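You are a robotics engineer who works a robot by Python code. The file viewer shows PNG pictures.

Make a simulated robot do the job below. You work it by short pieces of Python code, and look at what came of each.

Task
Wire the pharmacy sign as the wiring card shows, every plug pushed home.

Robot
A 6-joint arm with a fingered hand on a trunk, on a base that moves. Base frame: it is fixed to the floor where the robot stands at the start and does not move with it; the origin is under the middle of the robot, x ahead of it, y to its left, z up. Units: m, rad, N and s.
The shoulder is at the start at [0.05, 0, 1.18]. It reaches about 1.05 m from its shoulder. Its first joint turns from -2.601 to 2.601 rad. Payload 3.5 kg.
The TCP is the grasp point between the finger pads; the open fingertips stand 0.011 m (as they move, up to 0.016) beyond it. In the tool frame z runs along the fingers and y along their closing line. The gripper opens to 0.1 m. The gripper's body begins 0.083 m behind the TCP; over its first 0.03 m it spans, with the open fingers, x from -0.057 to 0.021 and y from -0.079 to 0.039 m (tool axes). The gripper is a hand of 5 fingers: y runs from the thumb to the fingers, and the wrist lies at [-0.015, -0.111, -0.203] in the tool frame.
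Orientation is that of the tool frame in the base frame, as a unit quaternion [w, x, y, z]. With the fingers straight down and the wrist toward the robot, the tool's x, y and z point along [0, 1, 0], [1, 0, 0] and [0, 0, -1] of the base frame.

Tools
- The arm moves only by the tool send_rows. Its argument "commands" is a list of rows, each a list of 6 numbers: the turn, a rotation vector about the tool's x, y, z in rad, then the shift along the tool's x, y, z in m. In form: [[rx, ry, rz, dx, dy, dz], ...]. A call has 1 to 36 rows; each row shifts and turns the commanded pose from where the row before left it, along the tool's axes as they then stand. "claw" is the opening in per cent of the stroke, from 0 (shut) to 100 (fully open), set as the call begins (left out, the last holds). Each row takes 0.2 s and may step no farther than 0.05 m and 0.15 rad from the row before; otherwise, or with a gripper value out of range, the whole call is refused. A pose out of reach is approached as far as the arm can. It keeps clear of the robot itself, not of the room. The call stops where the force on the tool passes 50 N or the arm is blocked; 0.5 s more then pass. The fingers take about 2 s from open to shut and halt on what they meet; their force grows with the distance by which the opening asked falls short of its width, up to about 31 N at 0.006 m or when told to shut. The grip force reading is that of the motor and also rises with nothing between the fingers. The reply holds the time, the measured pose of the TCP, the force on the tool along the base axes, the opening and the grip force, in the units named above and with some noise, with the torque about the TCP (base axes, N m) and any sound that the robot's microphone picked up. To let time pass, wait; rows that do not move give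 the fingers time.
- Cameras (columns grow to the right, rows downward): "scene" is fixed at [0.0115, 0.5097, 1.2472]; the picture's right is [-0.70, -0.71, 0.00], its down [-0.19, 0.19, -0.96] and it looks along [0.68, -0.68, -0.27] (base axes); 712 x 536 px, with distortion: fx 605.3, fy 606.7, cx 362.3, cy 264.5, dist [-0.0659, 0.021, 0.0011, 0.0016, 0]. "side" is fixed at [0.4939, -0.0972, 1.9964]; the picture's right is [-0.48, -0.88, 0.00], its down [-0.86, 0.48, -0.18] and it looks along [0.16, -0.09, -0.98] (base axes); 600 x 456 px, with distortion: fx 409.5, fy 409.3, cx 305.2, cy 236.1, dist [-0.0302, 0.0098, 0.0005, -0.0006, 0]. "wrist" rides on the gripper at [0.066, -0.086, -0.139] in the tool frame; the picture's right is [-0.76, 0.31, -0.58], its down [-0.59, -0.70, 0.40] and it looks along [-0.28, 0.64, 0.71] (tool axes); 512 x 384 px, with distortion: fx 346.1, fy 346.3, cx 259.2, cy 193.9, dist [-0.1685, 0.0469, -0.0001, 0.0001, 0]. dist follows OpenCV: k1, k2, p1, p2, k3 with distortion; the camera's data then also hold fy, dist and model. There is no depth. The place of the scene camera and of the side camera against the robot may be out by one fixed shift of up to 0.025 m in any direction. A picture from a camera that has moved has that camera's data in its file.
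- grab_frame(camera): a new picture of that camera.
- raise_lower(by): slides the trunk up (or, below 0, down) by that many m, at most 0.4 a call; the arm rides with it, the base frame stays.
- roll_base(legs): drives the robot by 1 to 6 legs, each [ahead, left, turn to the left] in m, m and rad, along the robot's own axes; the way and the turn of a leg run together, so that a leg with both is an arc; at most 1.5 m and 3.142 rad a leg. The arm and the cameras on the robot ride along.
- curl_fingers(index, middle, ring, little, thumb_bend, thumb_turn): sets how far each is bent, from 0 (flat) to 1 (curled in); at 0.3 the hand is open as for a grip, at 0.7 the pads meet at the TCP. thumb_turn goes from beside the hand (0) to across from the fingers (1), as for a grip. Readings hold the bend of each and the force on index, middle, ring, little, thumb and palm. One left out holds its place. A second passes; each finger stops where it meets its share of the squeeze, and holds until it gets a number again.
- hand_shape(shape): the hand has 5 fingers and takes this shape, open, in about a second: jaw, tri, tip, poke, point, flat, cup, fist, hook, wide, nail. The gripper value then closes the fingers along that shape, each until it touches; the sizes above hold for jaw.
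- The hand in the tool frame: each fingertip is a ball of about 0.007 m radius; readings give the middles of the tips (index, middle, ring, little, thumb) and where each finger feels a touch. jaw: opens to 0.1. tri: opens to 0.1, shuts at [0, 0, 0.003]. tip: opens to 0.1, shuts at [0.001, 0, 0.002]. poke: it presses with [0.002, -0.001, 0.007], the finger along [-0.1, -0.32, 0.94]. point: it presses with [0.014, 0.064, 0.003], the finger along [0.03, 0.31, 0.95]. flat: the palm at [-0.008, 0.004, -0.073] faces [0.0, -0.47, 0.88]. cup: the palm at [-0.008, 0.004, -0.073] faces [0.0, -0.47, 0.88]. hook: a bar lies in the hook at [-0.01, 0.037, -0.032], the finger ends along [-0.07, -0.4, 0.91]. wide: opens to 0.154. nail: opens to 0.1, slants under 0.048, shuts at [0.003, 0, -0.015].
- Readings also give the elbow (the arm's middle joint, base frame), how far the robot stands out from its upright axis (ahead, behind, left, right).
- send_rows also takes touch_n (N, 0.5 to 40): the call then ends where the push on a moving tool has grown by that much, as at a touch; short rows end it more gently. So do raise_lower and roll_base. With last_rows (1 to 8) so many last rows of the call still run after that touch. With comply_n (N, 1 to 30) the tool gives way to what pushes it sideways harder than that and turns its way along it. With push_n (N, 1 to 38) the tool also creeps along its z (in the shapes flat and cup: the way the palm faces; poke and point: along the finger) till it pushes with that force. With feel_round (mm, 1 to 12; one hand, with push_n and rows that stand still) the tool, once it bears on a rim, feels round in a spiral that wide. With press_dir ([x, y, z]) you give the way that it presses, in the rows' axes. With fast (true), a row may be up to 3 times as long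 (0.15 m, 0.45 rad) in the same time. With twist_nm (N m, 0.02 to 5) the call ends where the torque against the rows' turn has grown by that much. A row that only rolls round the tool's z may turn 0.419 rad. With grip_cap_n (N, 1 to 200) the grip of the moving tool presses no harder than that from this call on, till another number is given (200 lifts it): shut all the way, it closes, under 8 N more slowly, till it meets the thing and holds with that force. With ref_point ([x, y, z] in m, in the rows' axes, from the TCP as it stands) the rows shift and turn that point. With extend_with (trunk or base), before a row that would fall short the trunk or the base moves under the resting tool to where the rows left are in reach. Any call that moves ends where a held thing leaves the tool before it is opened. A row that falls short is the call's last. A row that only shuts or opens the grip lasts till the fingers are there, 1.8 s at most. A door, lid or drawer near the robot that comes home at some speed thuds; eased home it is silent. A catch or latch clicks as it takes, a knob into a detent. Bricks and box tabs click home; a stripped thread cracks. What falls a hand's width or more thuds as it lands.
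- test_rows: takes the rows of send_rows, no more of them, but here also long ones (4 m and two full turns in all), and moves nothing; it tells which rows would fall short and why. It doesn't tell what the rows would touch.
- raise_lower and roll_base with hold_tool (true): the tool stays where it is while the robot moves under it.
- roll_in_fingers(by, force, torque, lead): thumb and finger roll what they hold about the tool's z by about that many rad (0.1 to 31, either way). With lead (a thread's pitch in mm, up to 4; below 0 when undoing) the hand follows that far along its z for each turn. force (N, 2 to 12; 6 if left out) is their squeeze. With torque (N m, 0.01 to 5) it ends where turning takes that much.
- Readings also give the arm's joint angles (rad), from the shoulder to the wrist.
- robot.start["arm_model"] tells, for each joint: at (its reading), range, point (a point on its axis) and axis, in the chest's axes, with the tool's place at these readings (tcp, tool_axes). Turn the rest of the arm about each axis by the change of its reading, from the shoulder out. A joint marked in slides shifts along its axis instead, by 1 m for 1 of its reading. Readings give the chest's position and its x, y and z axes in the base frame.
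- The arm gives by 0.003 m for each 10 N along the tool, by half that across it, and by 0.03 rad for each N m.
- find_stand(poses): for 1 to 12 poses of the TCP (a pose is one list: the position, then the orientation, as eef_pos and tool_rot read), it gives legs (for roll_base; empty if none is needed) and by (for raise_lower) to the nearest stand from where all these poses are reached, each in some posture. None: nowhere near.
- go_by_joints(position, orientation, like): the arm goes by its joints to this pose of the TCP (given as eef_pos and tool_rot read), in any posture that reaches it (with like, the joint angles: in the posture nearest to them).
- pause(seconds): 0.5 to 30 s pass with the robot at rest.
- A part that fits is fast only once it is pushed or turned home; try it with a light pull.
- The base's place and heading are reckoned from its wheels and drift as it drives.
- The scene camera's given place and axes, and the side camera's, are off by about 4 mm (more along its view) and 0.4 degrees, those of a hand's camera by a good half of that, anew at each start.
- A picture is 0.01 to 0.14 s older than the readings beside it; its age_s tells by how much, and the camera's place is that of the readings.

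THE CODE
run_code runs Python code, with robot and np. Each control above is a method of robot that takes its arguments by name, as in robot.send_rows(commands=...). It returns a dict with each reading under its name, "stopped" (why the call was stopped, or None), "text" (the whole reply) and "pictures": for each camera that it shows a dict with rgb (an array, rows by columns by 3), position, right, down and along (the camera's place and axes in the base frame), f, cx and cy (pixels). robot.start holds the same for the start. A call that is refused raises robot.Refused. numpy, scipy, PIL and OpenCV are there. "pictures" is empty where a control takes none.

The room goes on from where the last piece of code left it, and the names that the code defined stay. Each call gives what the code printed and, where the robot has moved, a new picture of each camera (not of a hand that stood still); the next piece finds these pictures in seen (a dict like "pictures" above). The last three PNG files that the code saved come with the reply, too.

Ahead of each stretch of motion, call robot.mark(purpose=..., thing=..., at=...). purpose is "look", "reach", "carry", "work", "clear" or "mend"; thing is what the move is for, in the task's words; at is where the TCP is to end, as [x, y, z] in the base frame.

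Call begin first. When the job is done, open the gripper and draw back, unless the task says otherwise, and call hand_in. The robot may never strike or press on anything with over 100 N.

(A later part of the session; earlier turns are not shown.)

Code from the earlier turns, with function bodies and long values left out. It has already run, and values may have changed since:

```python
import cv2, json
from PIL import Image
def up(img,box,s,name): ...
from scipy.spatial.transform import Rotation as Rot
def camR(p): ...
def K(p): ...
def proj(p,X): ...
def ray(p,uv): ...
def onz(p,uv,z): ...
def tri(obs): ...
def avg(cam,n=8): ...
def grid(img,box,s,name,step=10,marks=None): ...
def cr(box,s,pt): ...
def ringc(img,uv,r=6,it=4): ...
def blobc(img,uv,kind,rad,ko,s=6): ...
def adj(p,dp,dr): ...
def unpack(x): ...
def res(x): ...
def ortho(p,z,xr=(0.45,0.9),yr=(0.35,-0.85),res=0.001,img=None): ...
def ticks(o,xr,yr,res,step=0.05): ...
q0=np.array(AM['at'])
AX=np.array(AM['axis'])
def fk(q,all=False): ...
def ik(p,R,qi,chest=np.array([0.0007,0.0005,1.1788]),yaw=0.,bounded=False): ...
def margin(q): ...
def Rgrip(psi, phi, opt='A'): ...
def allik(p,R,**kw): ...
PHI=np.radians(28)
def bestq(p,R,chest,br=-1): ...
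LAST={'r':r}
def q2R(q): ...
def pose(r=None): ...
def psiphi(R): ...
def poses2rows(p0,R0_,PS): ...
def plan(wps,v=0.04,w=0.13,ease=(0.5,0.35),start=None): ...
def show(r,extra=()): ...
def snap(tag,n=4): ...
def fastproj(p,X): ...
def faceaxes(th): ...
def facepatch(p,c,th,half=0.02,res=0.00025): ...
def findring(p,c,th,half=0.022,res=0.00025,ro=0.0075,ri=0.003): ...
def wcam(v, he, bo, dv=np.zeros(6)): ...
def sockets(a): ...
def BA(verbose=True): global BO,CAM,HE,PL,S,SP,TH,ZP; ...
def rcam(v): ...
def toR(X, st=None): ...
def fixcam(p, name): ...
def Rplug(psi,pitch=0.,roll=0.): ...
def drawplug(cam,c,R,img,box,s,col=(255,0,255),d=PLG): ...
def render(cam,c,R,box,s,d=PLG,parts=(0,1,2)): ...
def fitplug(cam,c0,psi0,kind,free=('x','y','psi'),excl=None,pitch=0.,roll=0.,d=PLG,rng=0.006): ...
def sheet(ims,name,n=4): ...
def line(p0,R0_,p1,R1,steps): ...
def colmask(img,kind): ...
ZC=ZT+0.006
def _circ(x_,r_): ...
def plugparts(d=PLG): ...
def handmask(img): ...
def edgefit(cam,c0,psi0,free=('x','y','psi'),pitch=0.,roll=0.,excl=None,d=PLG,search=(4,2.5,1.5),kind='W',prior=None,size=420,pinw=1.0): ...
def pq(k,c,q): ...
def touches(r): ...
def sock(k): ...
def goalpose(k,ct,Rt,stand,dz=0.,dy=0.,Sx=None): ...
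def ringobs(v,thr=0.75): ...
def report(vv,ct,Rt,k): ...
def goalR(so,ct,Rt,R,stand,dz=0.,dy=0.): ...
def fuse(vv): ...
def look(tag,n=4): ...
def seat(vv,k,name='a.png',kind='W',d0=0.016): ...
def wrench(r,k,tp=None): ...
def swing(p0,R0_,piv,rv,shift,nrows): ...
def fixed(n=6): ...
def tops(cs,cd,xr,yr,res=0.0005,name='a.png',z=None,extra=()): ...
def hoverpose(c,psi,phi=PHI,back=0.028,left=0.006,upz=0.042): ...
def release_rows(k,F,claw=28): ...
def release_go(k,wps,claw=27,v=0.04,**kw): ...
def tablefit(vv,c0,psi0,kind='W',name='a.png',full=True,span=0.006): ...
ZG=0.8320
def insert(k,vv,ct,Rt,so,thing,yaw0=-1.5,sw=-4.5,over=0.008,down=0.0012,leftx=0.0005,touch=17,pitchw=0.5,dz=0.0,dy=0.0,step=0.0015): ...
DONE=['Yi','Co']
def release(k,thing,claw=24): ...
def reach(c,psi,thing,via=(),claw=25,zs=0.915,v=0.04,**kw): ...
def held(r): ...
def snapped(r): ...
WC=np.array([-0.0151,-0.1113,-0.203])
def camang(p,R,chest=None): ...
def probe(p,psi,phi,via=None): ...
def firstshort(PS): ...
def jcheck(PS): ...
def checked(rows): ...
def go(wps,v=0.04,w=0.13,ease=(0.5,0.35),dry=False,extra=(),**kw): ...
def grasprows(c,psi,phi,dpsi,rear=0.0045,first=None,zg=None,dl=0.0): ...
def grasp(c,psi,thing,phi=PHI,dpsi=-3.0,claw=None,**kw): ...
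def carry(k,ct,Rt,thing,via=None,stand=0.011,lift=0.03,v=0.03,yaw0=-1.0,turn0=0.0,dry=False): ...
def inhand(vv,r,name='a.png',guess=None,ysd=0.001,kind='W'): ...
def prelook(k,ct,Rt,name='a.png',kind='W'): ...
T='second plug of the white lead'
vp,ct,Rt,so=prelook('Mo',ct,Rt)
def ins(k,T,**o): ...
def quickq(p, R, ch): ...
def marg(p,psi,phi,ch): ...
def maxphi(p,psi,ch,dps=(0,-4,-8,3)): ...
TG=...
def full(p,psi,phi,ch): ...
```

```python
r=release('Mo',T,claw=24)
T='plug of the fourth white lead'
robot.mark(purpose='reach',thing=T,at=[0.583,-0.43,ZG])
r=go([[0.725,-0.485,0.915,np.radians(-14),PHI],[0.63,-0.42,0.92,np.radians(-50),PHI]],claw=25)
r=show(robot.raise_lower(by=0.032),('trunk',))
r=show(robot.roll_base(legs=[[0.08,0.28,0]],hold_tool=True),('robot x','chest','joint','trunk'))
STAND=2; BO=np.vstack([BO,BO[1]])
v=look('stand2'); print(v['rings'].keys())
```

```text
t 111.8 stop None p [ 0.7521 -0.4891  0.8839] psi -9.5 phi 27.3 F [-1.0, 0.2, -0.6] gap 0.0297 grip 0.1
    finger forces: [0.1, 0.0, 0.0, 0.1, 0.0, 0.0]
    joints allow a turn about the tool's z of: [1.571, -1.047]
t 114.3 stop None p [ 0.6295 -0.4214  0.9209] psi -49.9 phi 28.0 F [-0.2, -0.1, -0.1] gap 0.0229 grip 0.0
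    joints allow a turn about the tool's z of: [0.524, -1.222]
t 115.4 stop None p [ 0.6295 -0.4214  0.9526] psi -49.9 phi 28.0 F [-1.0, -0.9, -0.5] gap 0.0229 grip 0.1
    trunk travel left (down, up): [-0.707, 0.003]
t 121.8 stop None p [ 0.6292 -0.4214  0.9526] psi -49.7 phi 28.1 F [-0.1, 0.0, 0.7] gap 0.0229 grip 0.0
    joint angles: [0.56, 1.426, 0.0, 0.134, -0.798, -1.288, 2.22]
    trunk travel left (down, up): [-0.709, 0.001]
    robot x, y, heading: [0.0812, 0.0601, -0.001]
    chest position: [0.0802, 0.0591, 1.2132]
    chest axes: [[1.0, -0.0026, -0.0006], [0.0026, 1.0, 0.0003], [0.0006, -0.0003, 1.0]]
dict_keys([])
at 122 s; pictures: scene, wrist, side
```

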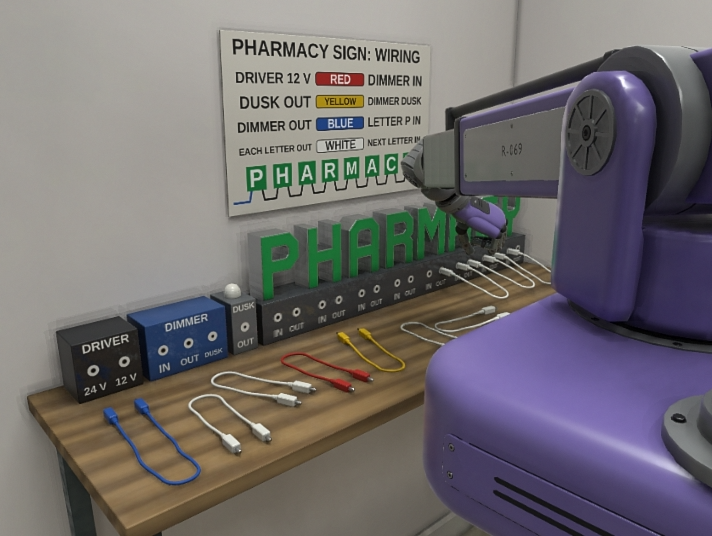

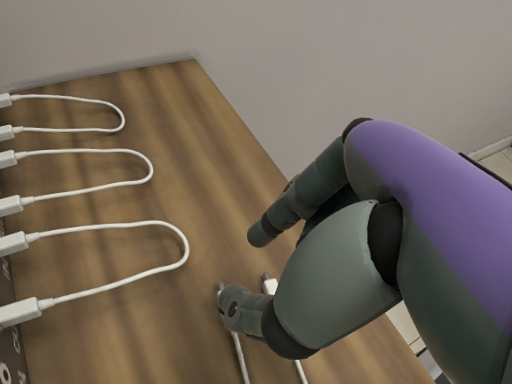

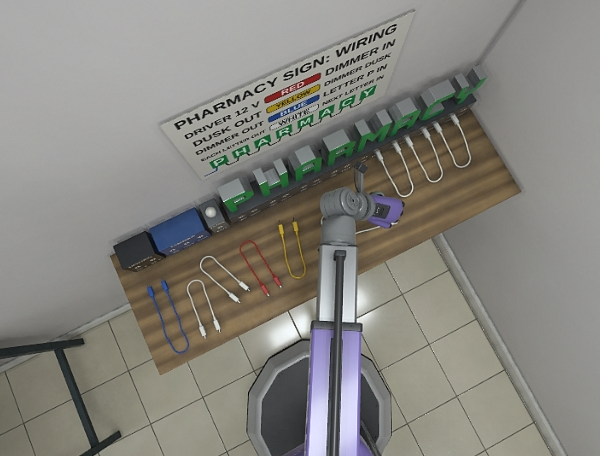

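```python
def psiphi(R):
    yv=R[:,1]; psi=np.arctan2(yv[0],-yv[1])
    if psi<np.radians(-125): psi+=2*np.pi
    a=np.array([np.cos(psi),np.sin(psi),0]); return psi,np.arctan2(R[:,2]@a,-R[2,2])
c=np.array([0.582,-0.434,ZC]); psi=np.radians(-102.5)
hp=hoverpose(c,np.radians(-99))
robot.mark(purpose='reach',thing=T,at=[0.583,-0.43,ZG])
r=go([[0.60,-0.405,0.92,np.radians(-88),PHI],hp],extra=('joint a',))
vh=look('hover W4b'); c,q=tablefit(vh,c,psi,span=0.01)
```

```text
t 124.5 stop None p [ 0.5931 -0.4016  0.8738] psi -99.0 phi 28.2 F [-0.2, 0.6, 0.3] gap 0.0229 grip 0.0
    joint angles: [0.557, 1.335, 0.0, 0.236, -0.642, -1.803, 2.909]
    joints allow a turn about the tool's z of: [0.0, -2.618]
table [ 0.58   -0.4347  0.8265] psi -103.9 pitch -0.3 roll 1.0 [28.0, 12.0, 9.2, 2.7, 2.6] 92 0.05
at 125 s; pictures: scene, wrist, side, a.png
```

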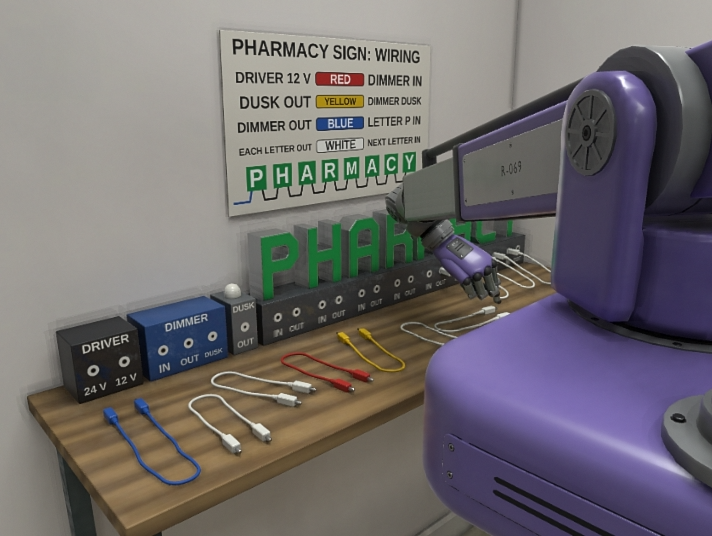

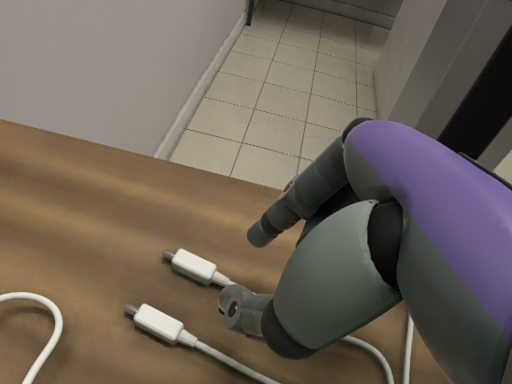

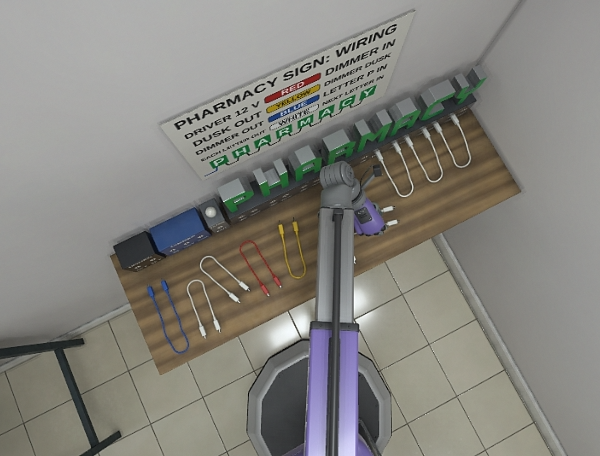

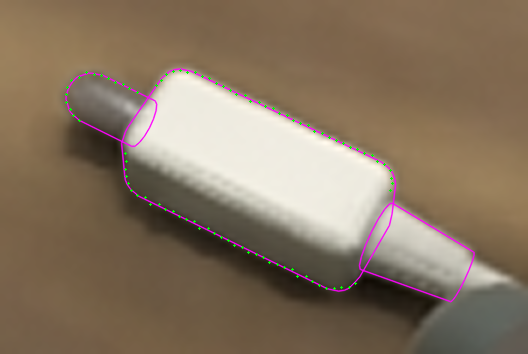

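```python
r=grasp(c,q['psi'],T,dpsi=1); assert held(r)
vg=look('closed'); ct,Rt,im=inhand(vg,r,name='b.png')
D=np.radians
robot.mark(purpose='carry',thing=T,at=[float(a) for a in sock('Mi')[0]+[-0.02,0,0.007]])
r=go([[0.58,-0.44,0.91,D(-99),PHI],[0.605,-0.445,1.01,D(-72),PHI],[0.665,-0.43,1.10,D(-25),PHI],[0.685,-0.425,1.115,D(-6),PHI]],v=0.03,w=0.11,ease=(0.3,0.3),extra=('finger forces',))
sc=avg('scene',4); grid(sc['rgb'],(370,130,570,370),4,'a.png')
```

```text
t 125.8 stop None p [ 0.5835 -0.4282  0.834 ] psi -102.5 phi 27.9 F [-0.1, -0.4, 1.4] gap 0.0229 grip 0.0
    finger forces: [0.0, 0.0, 0.0, 0.0, 1.4, 0.0]
    touch: [-, -, -, -, [-0.0063, -0.0218, 0.0116]]
    joints allow a turn about the tool's z of: [0.0, -2.618]
aimed [ 0.5831 -0.4283  0.832 ]
t 127.4 stop None p [ 0.5841 -0.4265  0.8323] psi -103.0 phi 27.8 F [0.6, -0.3, -0.4] gap 0.0091 grip 15.0
    mean force: [0.34, -0.2, 1.44]
    finger forces: [23.8, 0.0, 0.1, 0.0, 23.6, 0.0]
    fingertips: [[0.0004, 0.0133, 0.0035], [-0.0083, -0.0123, -0.0346], [-0.0237, -0.0169, -0.0435], [-0.033, -0.0175, -0.0522], [0.0005, -0.0071, 0.0023]]
    touch: [[0.0002, 0.01, 0.0025], -, -, -, [0.0015, -0.0024, 0.0015]]
    joints allow a turn about the tool's z of: [0.0, -2.618]
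held [ 0.5799 -0.4339  0.8253] psi -102.0 pitch 0.4 roll 3.7 [28.0, 12.0, 9.2, 2.7, 2.6] 83 0.12
   rel yaw 1.1 pinch in plug [-6.8 -0.5  4.7]
t 131.7 stop None p [ 0.6841 -0.4272  1.1153] psi -5.9 phi 27.7 F [-0.1, -0.4, -0.3] gap 0.0054 grip 14.2
    finger forces: [14.6, 0.1, 0.1, 0.0, 14.5, 0.0]
    touch: [[0.0004, 0.0078, 0.0029], -, -, -, [0.0022, -0.0044, 0.0028]]
    joints allow a turn about the tool's z of: [2.094, -3.84]
at 132 s; pictures: scene, wrist, side, b.png, a.png
```

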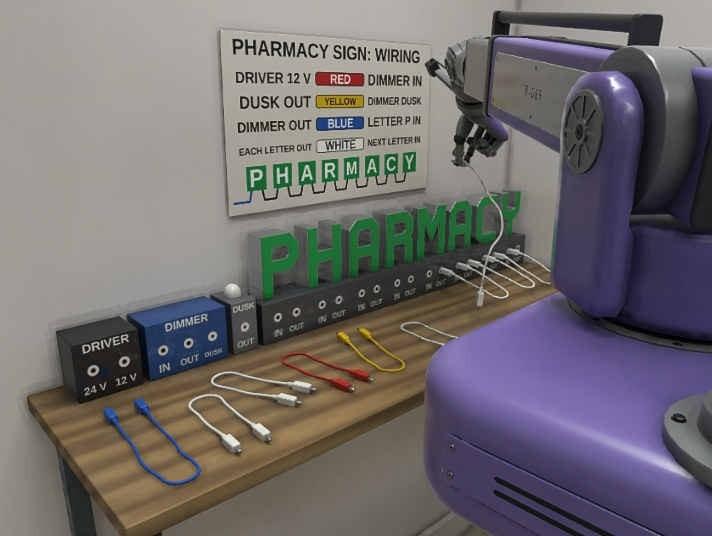

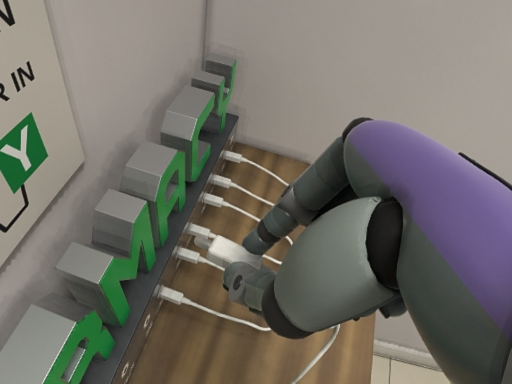

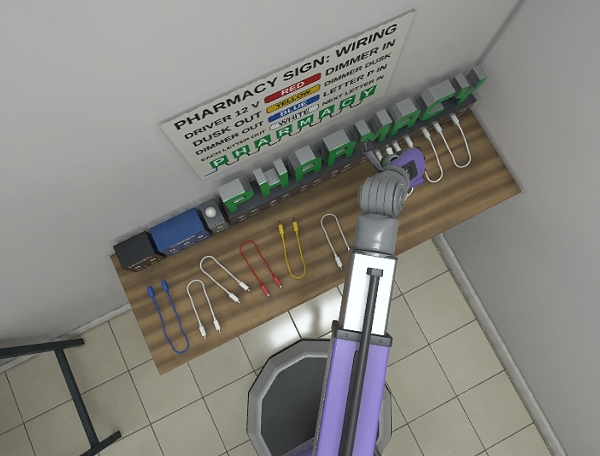

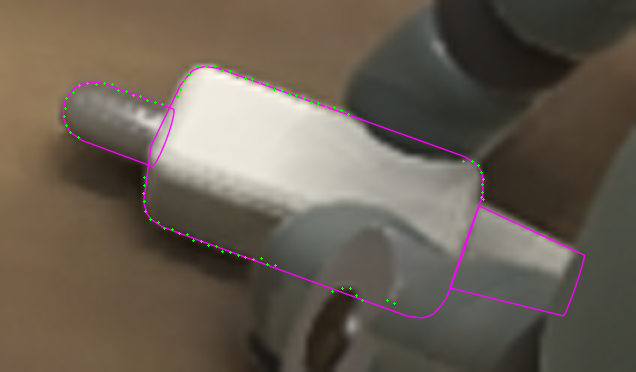

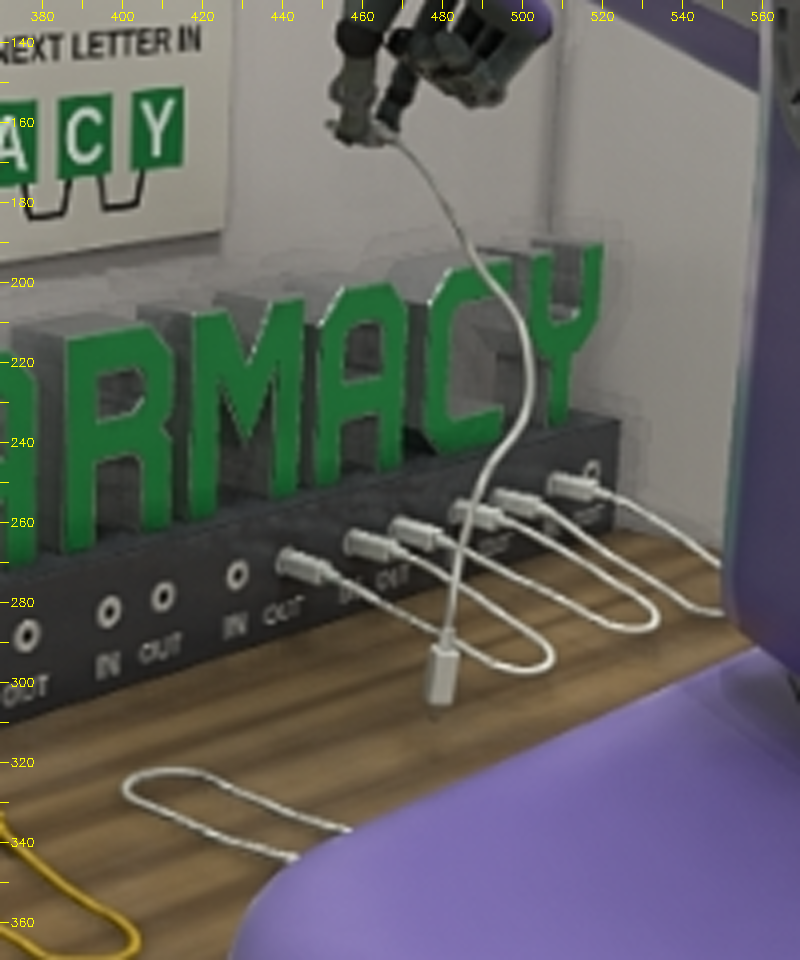

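```python
vh=look('hang'); print(vh['rings'].keys())
cs,cd=fixed(); cw=rcam(vh)
for z in (0.821,0.81,0.83,0.84): print(z,onz(cs,[479.5,308.5],z))
pts=np.array([(468,165),(476,174),(485,190),(497,204),(501.5,218),(500.5,232),(495,242),(488,254),(484,272),(481.5,287),(479.8,298)])
big=cv2.resize(vh['rgb'][250:384,240:400],None,fx=6,fy=6,interpolation=cv2.INTER_CUBIC).copy()
for i,uv in enumerate(pts):
    d=ray(cs,uv)[0]
    for yy in np.arange(-0.50,-0.33,0.02):
        X=cs['position']+d*(yy-cs['position'][1])/d[1]; a=(fastproj(cw,X)[0]-[240,250]+.5)*6
        cv2.circle(big,(int(a[0]),int(a[1])),2,(255,0,0),-1); cv2.putText(big,'%d:%d'%(i,round(-yy*100)),(int(a[0])+3,int(a[1])),0,0.35,(255,255,0),1)
    X=cs['position']+d*(-0.425-cs['position'][1])/d[1]; print(i,X.round(3))
Image.fromarray(big).save('a.png')
ct,Rt,im=inhand(vh,LAST['r'],guess=(ct,Rt),name='b.png')
```

```text
dict_keys(['Ro', 'Mi'])
0.821 [[ 0.6446 -0.4492  0.821 ]]
0.81 [[ 0.6615 -0.4749  0.81  ]]
0.83 [[ 0.6308 -0.4281  0.83  ]]
0.84 [[ 0.6154 -0.4047  0.84  ]]
0 [ 0.674 -0.425  1.105]
1 [ 0.655 -0.425  1.09 ]
2 [ 0.633 -0.425  1.062]
3 [ 0.605 -0.425  1.04 ]
4 [ 0.594 -0.425  1.016]
5 [ 0.594 -0.425  0.99 ]
6 [ 0.604 -0.425  0.969]
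7 [ 0.618 -0.425  0.943]
8 [ 0.624 -0.425  0.906]
9 [ 0.627 -0.425  0.876]
10 [ 0.63  -0.425  0.853]
held [ 0.6937 -0.4285  1.1096] psi -6.7 pitch 7.4 roll 6.3 [28.0, 12.0, 9.2, 2.7, 2.6] 73 0.16
   rel yaw -0.7 pinch in plug [-6.  -0.4  4.1]
at 132 s; pictures: a.png, b.png
```

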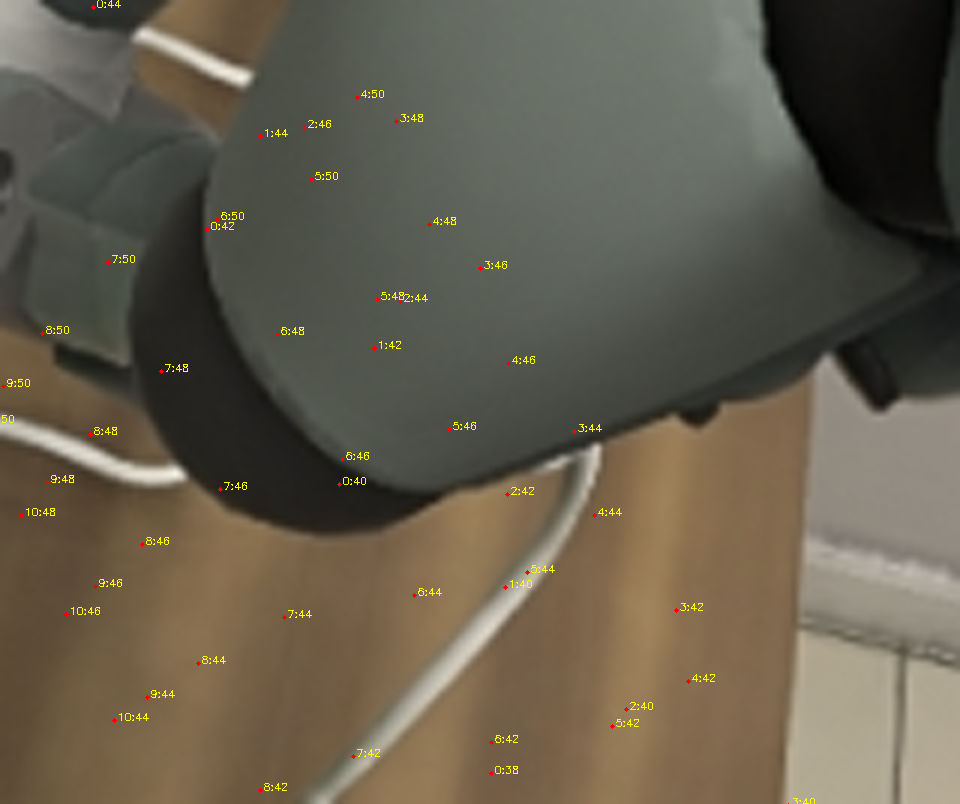

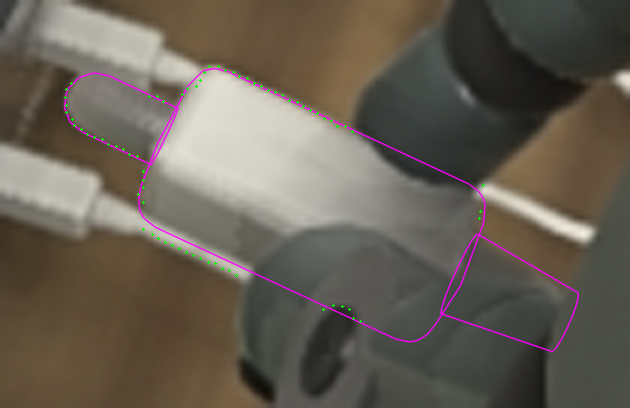

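```python
BA(False); print(BO,HE,SP)
def laydown(k,ct,Rt,thing,wps,stand=0.013,v=0.03,yaw0=-1.0,dry=False,phi=None):
    so=sock(k); pg,psg,phg=goalpose(k,ct,Rt,stand); ps,ph=psiphi(pose()[1]); phg=0.5*(phg+ph) if phi is None else phi; psg+=np.radians(yaw0)
    pg=goalR(so,ct,Rt,Rgrip(psg,phg),stand); n,u,w=faceaxes(so[1])
    W=[list(a) if len(a)==5 else [*a,psg,phg] for a in wps]+[[*(pg-n*0.018+w*0.015),psg,phg],[*pg,psg,phg]]
    if not dry: robot.mark(purpose='carry',thing=thing,at=[float(a) for a in pg])
    return go(W,v=v,ease=(0.3,0.25),extra=('fingertips','finger forces','touch'),dry=dry)
r=laydown('Mi',ct,Rt,T,[[0.73,-0.355,1.115],[0.73,-0.355,1.07],[0.715,-0.41,0.97]],v=0.026)
vp,ct,Rt,so=prelook('Mi',ct,Rt)
```

```text
[[ 0.      0.      0.    ]
 [ 0.0008 -0.0001  0.0011]
 [ 0.002  -0.0001  0.    ]] [-0.0003  0.0007  0.0013  0.0006  0.0007 -0.0012] [ 0.7968 -0.063   0.8633 -0.0399  0.0979  0.04   -0.3135 -0.2688 -0.209  -0.1672 -0.1256 -0.0657]
t 135.7 stop None p [ 0.7372 -0.4507  0.8659] psi -2.6 phi 24.1 F [-0.4, 0.3, -0.3] gap 0.0076 grip 14.4
    finger forces: [12.6, 0.1, 0.1, 0.0, 12.6, 0.0]
    fingertips: [[0.0012, 0.0132, 0.0027], [-0.0081, -0.0149, -0.0488], [-0.0226, -0.0194, -0.055], [-0.0319, -0.0169, -0.063], [0.0007, -0.0083, 0.0027]]
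    touch: [[0.0007, 0.0092, 0.0032], -, -, -, [0.0018, -0.003, 0.0038]]
    joints allow a turn about the tool's z of: [1.745, -0.524]
held [ 0.7455 -0.4519  0.8596] psi -1.1 pitch 1.1 roll 3.5 [28.0, 12.0, 9.2, 2.7, 2.6] 81 0.09
   rel yaw 1.5 pinch in plug [-5.9 -0.7  4.8]
socket seen - model [-0.1  0.5  0. ]
tip - socket: ahead -10.4 left 1.1 up -3.3 mm; axis yaw 1.2 pitch 1.1
at 136 s; pictures: scene, wrist, side, a.png
```

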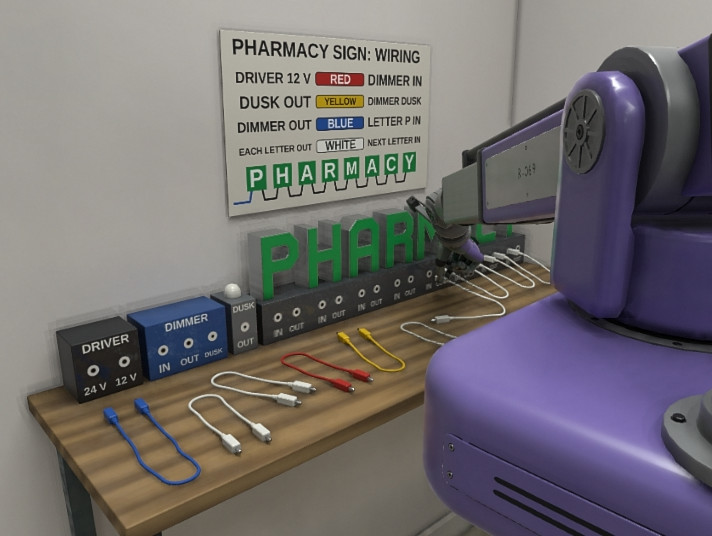

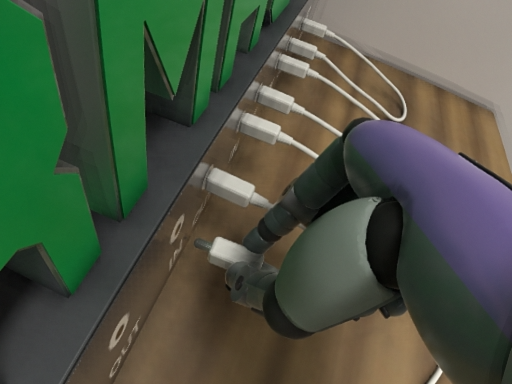

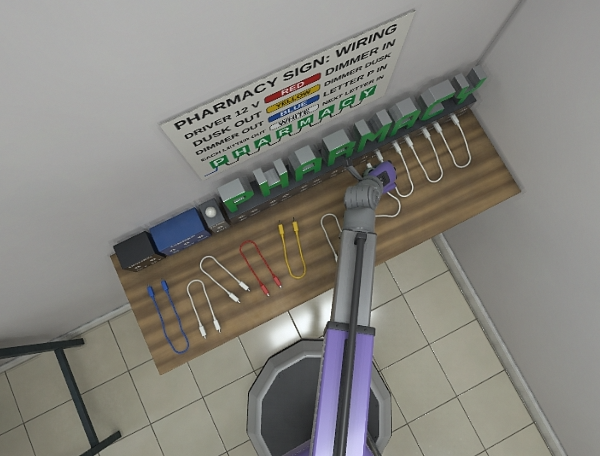

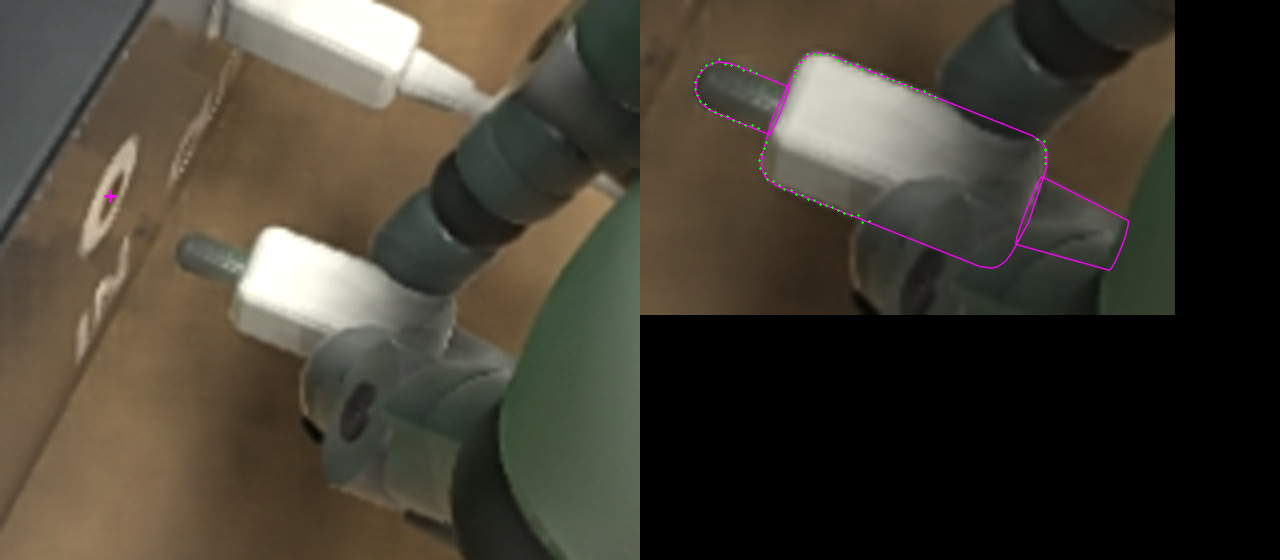

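```python
r=ins('Mi',T)
cs,cd=fixed(); tops(cs,cd,(0.5,0.8),(-0.2,-0.54))
```

```text
t 139.6 stop None p [ 0.7591 -0.4475  0.871 ] psi -12.6 phi 23.4 F [-14.0, -0.5, 2.7] gap 0.0064 grip 31.5
    finger forces: [29.1, 0.1, 0.0, 0.0, 26.6, 0.0]
    fingertips: [[0.0005, 0.0141, 0.0025], [-0.0081, -0.0149, -0.0488], [-0.0226, -0.0194, -0.055], [-0.0319, -0.0169, -0.063], [-0.0012, -0.0061, 0.0019]]
    touch: [[-0.0008, 0.0116, 0.0028], -, -, -, [0.0003, -0.0002, 0.0013]]
    joints allow a turn about the tool's z of: [1.222, -0.698]
    heard: snap
on tool: F(n,left,up) [-14.   -1.1   2.7] M at mouth [-0.007 -0.024  0.076]
at 140 s; pictures: scene, wrist, side, b.png, a.png
```

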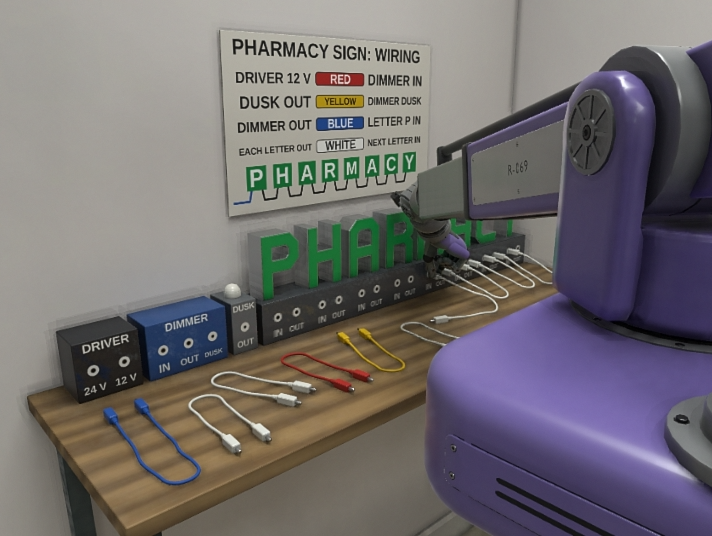

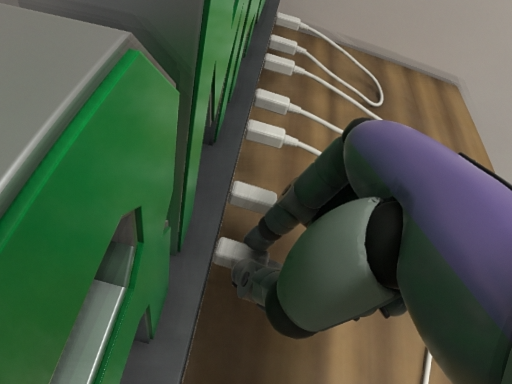

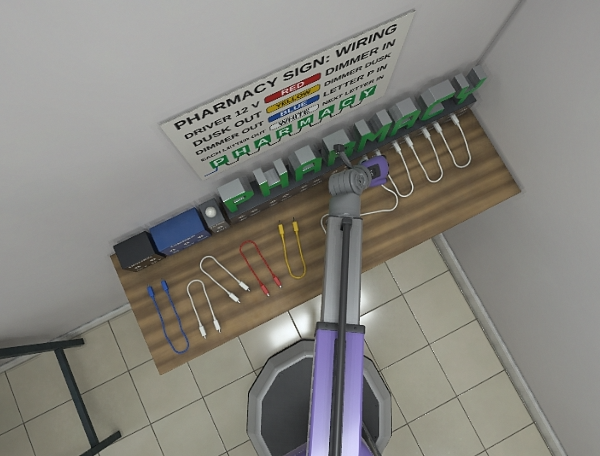

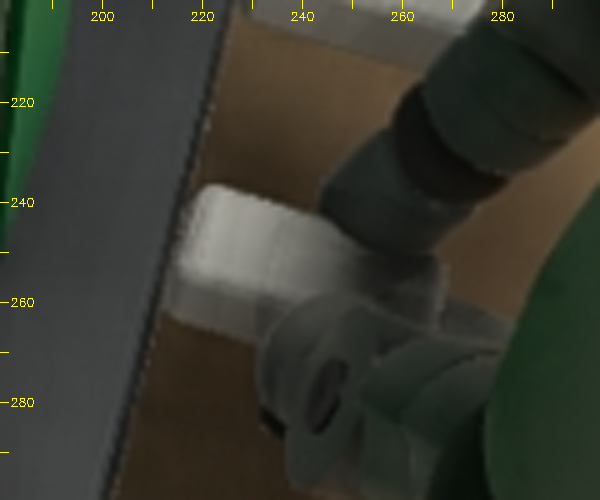

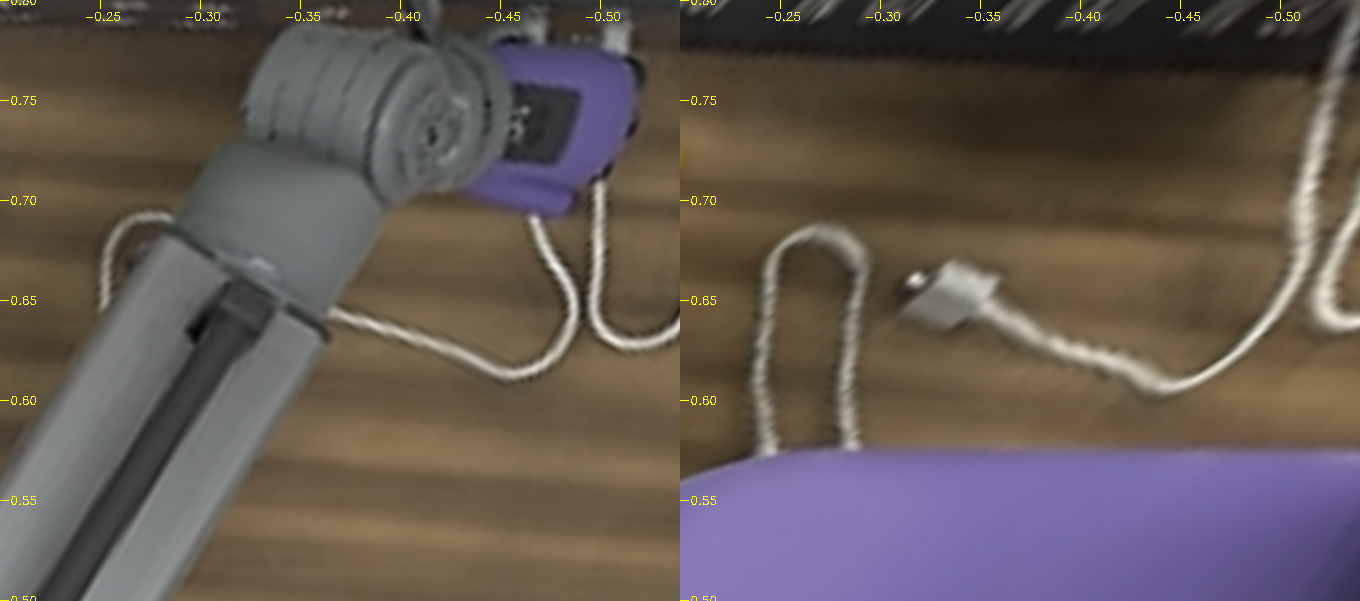

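```python
r=release('Mi',T,claw=22)
T='second plug of the white lead'; c=np.array([0.654,-0.337,ZC]); psi=np.radians(70)
r=reach(c,psi,T)
vh=look('hover W4a'); c,q=tablefit(vh,c,psi,span=0.01)
```

```text
t 141.1 stop None p [ 0.7516 -0.4489  0.8848] psi -12.3 phi 23.5 F [0.2, -0.5, 0.2] gap 0.0276 grip 0.0
    finger forces: [0.0, 0.0, 0.1, 0.0, 0.0, 0.1]
    joints allow a turn about the tool's z of: [1.396, -0.698]
t 144.2 stop None p [ 0.6376 -0.3656  0.875 ] psi 70.2 phi 28.0 F [0.2, 0.4, 0.2] gap 0.0276 grip 0.2
    joints allow a turn about the tool's z of: [2.618, -0.698]
table [ 0.6536 -0.3365  0.8266] psi 68.7 pitch -0.5 roll -2.3 [28.0, 12.0, 9.2, 2.7, 2.6] 98 0.13
at 144 s; pictures: scene, wrist, side, a.png
```

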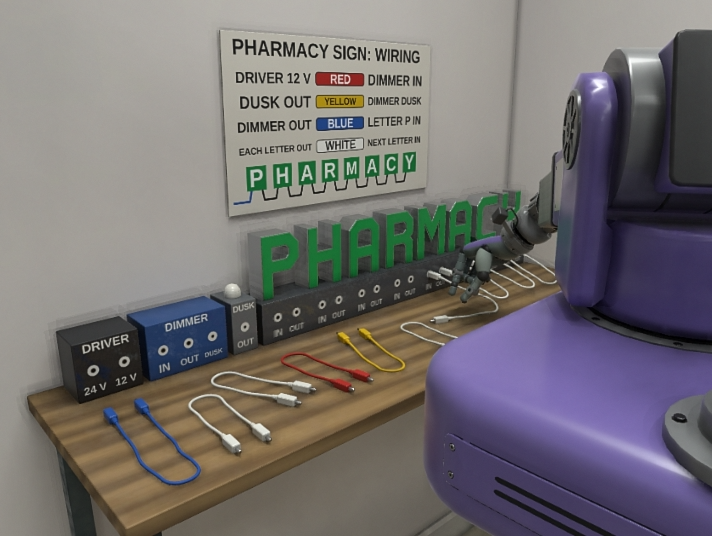

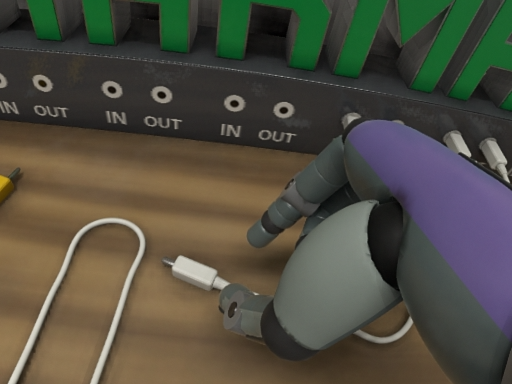

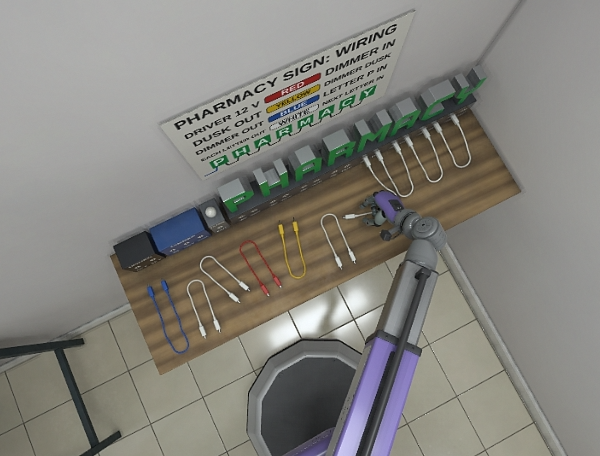

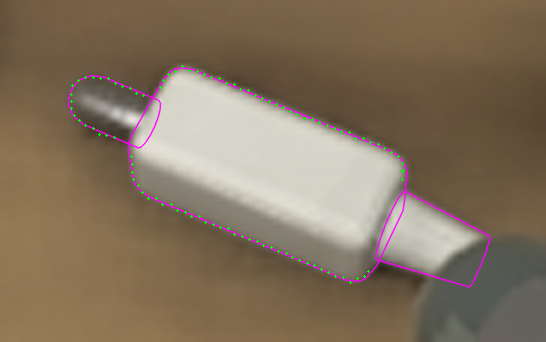

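```python
r=grasp(c,q['psi'],T,dpsi=-2); assert held(r)
vg=look('closed'); ct,Rt,im=inhand(vg,r,name=None)
r=carry('Ro',ct,Rt,T,turn0=-5,lift=0.045,yaw0=0.5)
vp,ct,Rt,so=prelook('Ro',ct,Rt)
```

```text
t 145.5 stop None p [ 0.6488 -0.3441  0.8335] psi 66.5 phi 28.2 F [1.0, -0.6, 0.3] gap 0.0276 grip 0.0
    finger forces: [0.0, 0.1, 0.0, 0.0, 0.0, 0.0]
    joints allow a turn about the tool's z of: [2.793, -1.92]
aimed [ 0.6496 -0.3423  0.832 ]
t 146.9 stop None p [ 0.6476 -0.3434  0.8327] psi 66.5 phi 28.2 F [0.0, 0.9, 1.5] gap 0.0149 grip 10.4
    mean force: [-0.09, 0.03, 0.23]
    finger forces: [1.3, 0.0, 0.1, 0.0, 2.8, 0.1]
    fingertips: [[0.0002, 0.0159, 0.0025], [-0.009, -0.0117, -0.0316], [-0.0236, -0.017, -0.041], [-0.0328, -0.0162, -0.0488], [0.0007, -0.0084, 0.0032]]
    touch: [[-0.0008, 0.0096, 0.0022], -, -, -, [-0.0014, -0.0067, 0.0077]]
    joints allow a turn about the tool's z of: [2.793, -1.92]
Traceback (most recent call last):
  File "code61", line 2, in <module>
    r=grasp(c,q['psi'],T,dpsi=-2); assert held(r)
                                          ~~~~^^^
AssertionError
at 147 s; pictures: scene, wrist, side
```

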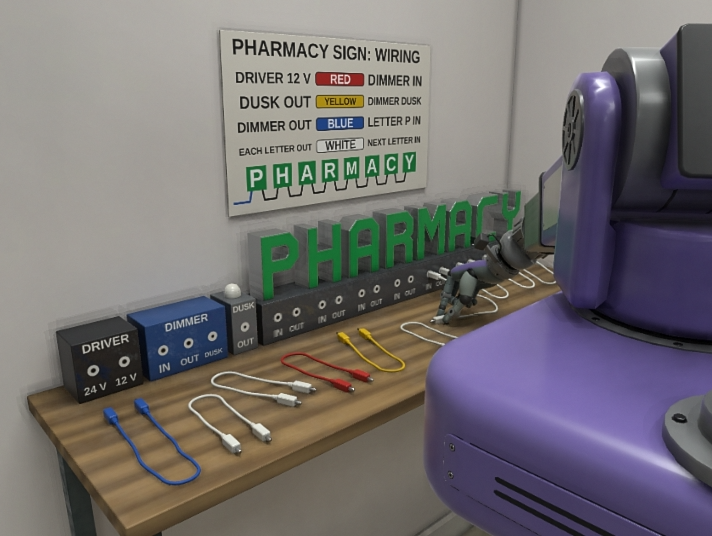

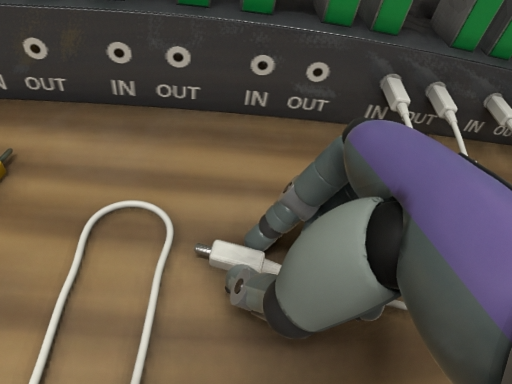

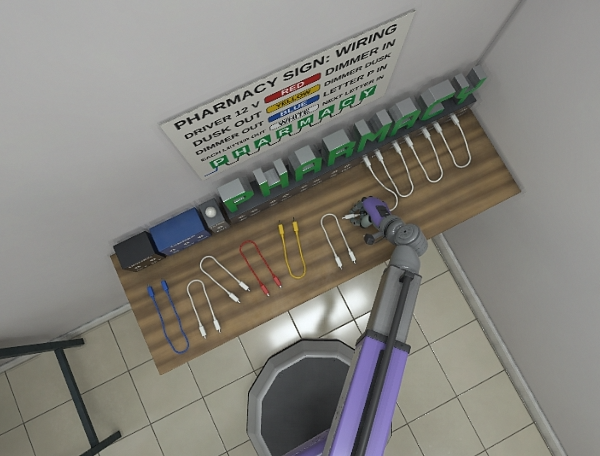

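```python
r=show(robot.pause(seconds=0.5),('fingertips','finger forces','touch'))
vg=look('closed'); ct,Rt,im=inhand(vg,r,name='b.png')
```

```text
t 147.4 stop None p [ 0.6477 -0.3433  0.8323] psi 66.5 phi 28.2 F [0.1, -0.6, -0.2] gap 0.0064 grip 14.1
    mean force: [0.16, 0.37, 0.24]
    finger forces: [21.0, 0.0, 0.1, 0.0, 21.0, 0.1]
    fingertips: [[0.0017, 0.0136, 0.0033], [-0.0091, -0.0127, -0.0357], [-0.0229, -0.0181, -0.0437], [-0.0317, -0.0168, -0.0533], [-0.0001, -0.0078, 0.0017]]
    touch: [[0.0012, 0.0084, 0.0028], -, -, -, [0.0002, -0.0027, 0.0019]]
held [ 0.6528 -0.3361  0.8253] psi 77.3 pitch -0.7 roll -1.1 [28.0, 12.0, 9.2, 2.7, 2.6] 85 0.15
   rel yaw 10.8 pinch in plug [-6.2 -0.8  4.9]
at 147 s; pictures: scene, wrist, side, b.png
```

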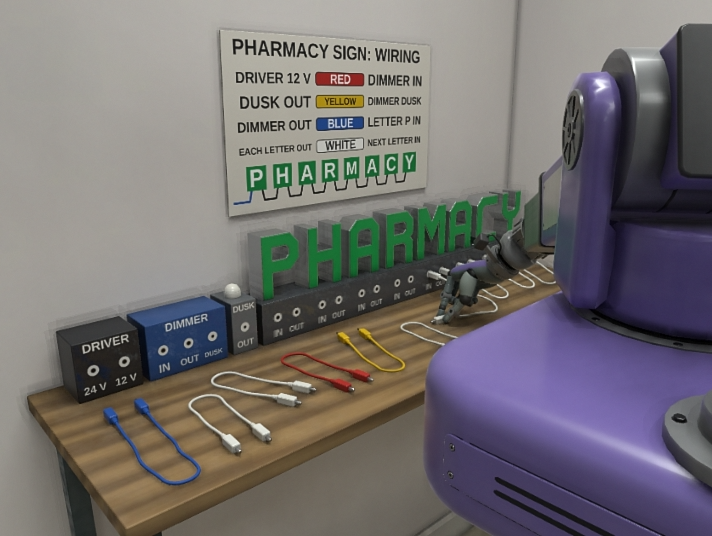

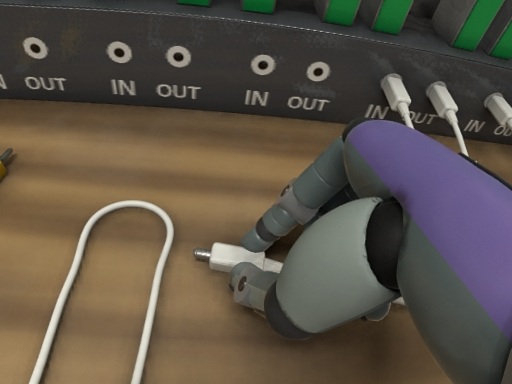

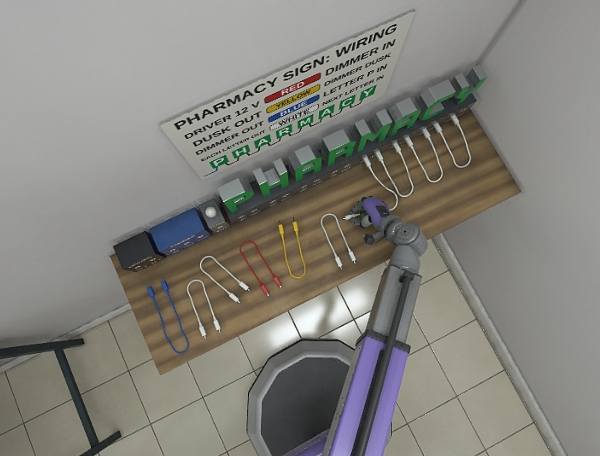

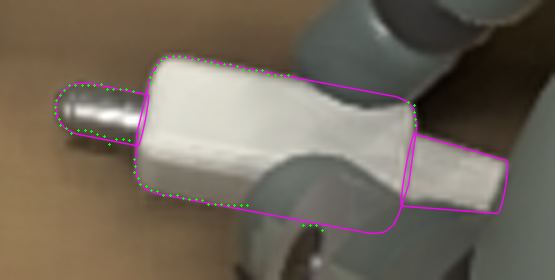

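```python
r=carry('Ro',ct,Rt,T,turn0=-5,lift=0.045,yaw0=3.5,stand=0.012)
vp,ct,Rt,so=prelook('Ro',ct,Rt)
```

```text
t 150.5 stop None p [ 0.7383 -0.3936  0.8709] psi -9.9 phi 28.5 F [0.4, 1.0, -0.9] gap 0.0058 grip 14.2
    finger forces: [13.2, 0.1, 0.0, 0.1, 13.1, 0.0]
    fingertips: [[0.0003, 0.0114, 0.0032], [-0.0075, -0.0151, -0.0501], [-0.023, -0.0205, -0.0564], [-0.0326, -0.0162, -0.0628], [0.002, -0.0083, 0.0027]]
    touch: [[0.0006, 0.0084, 0.003], -, -, -, [0.0007, -0.0035, 0.0022]]
    joints allow a turn about the tool's z of: [1.92, -0.524]
held [ 0.747  -0.3961  0.8637] psi -9.1 pitch 1.2 roll 2.4 [28.0, 12.0, 9.2, 2.7, 2.6] 75 0.07
   rel yaw 0.8 pinch in plug [-6.1 -0.8  5. ]
socket seen - model [-0.3  0.1  0. ]
tip - socket: ahead -11.1 left -3.8 up 0.9 mm; axis yaw -6.8 pitch 1.2
at 151 s; pictures: scene, wrist, side, a.png
```

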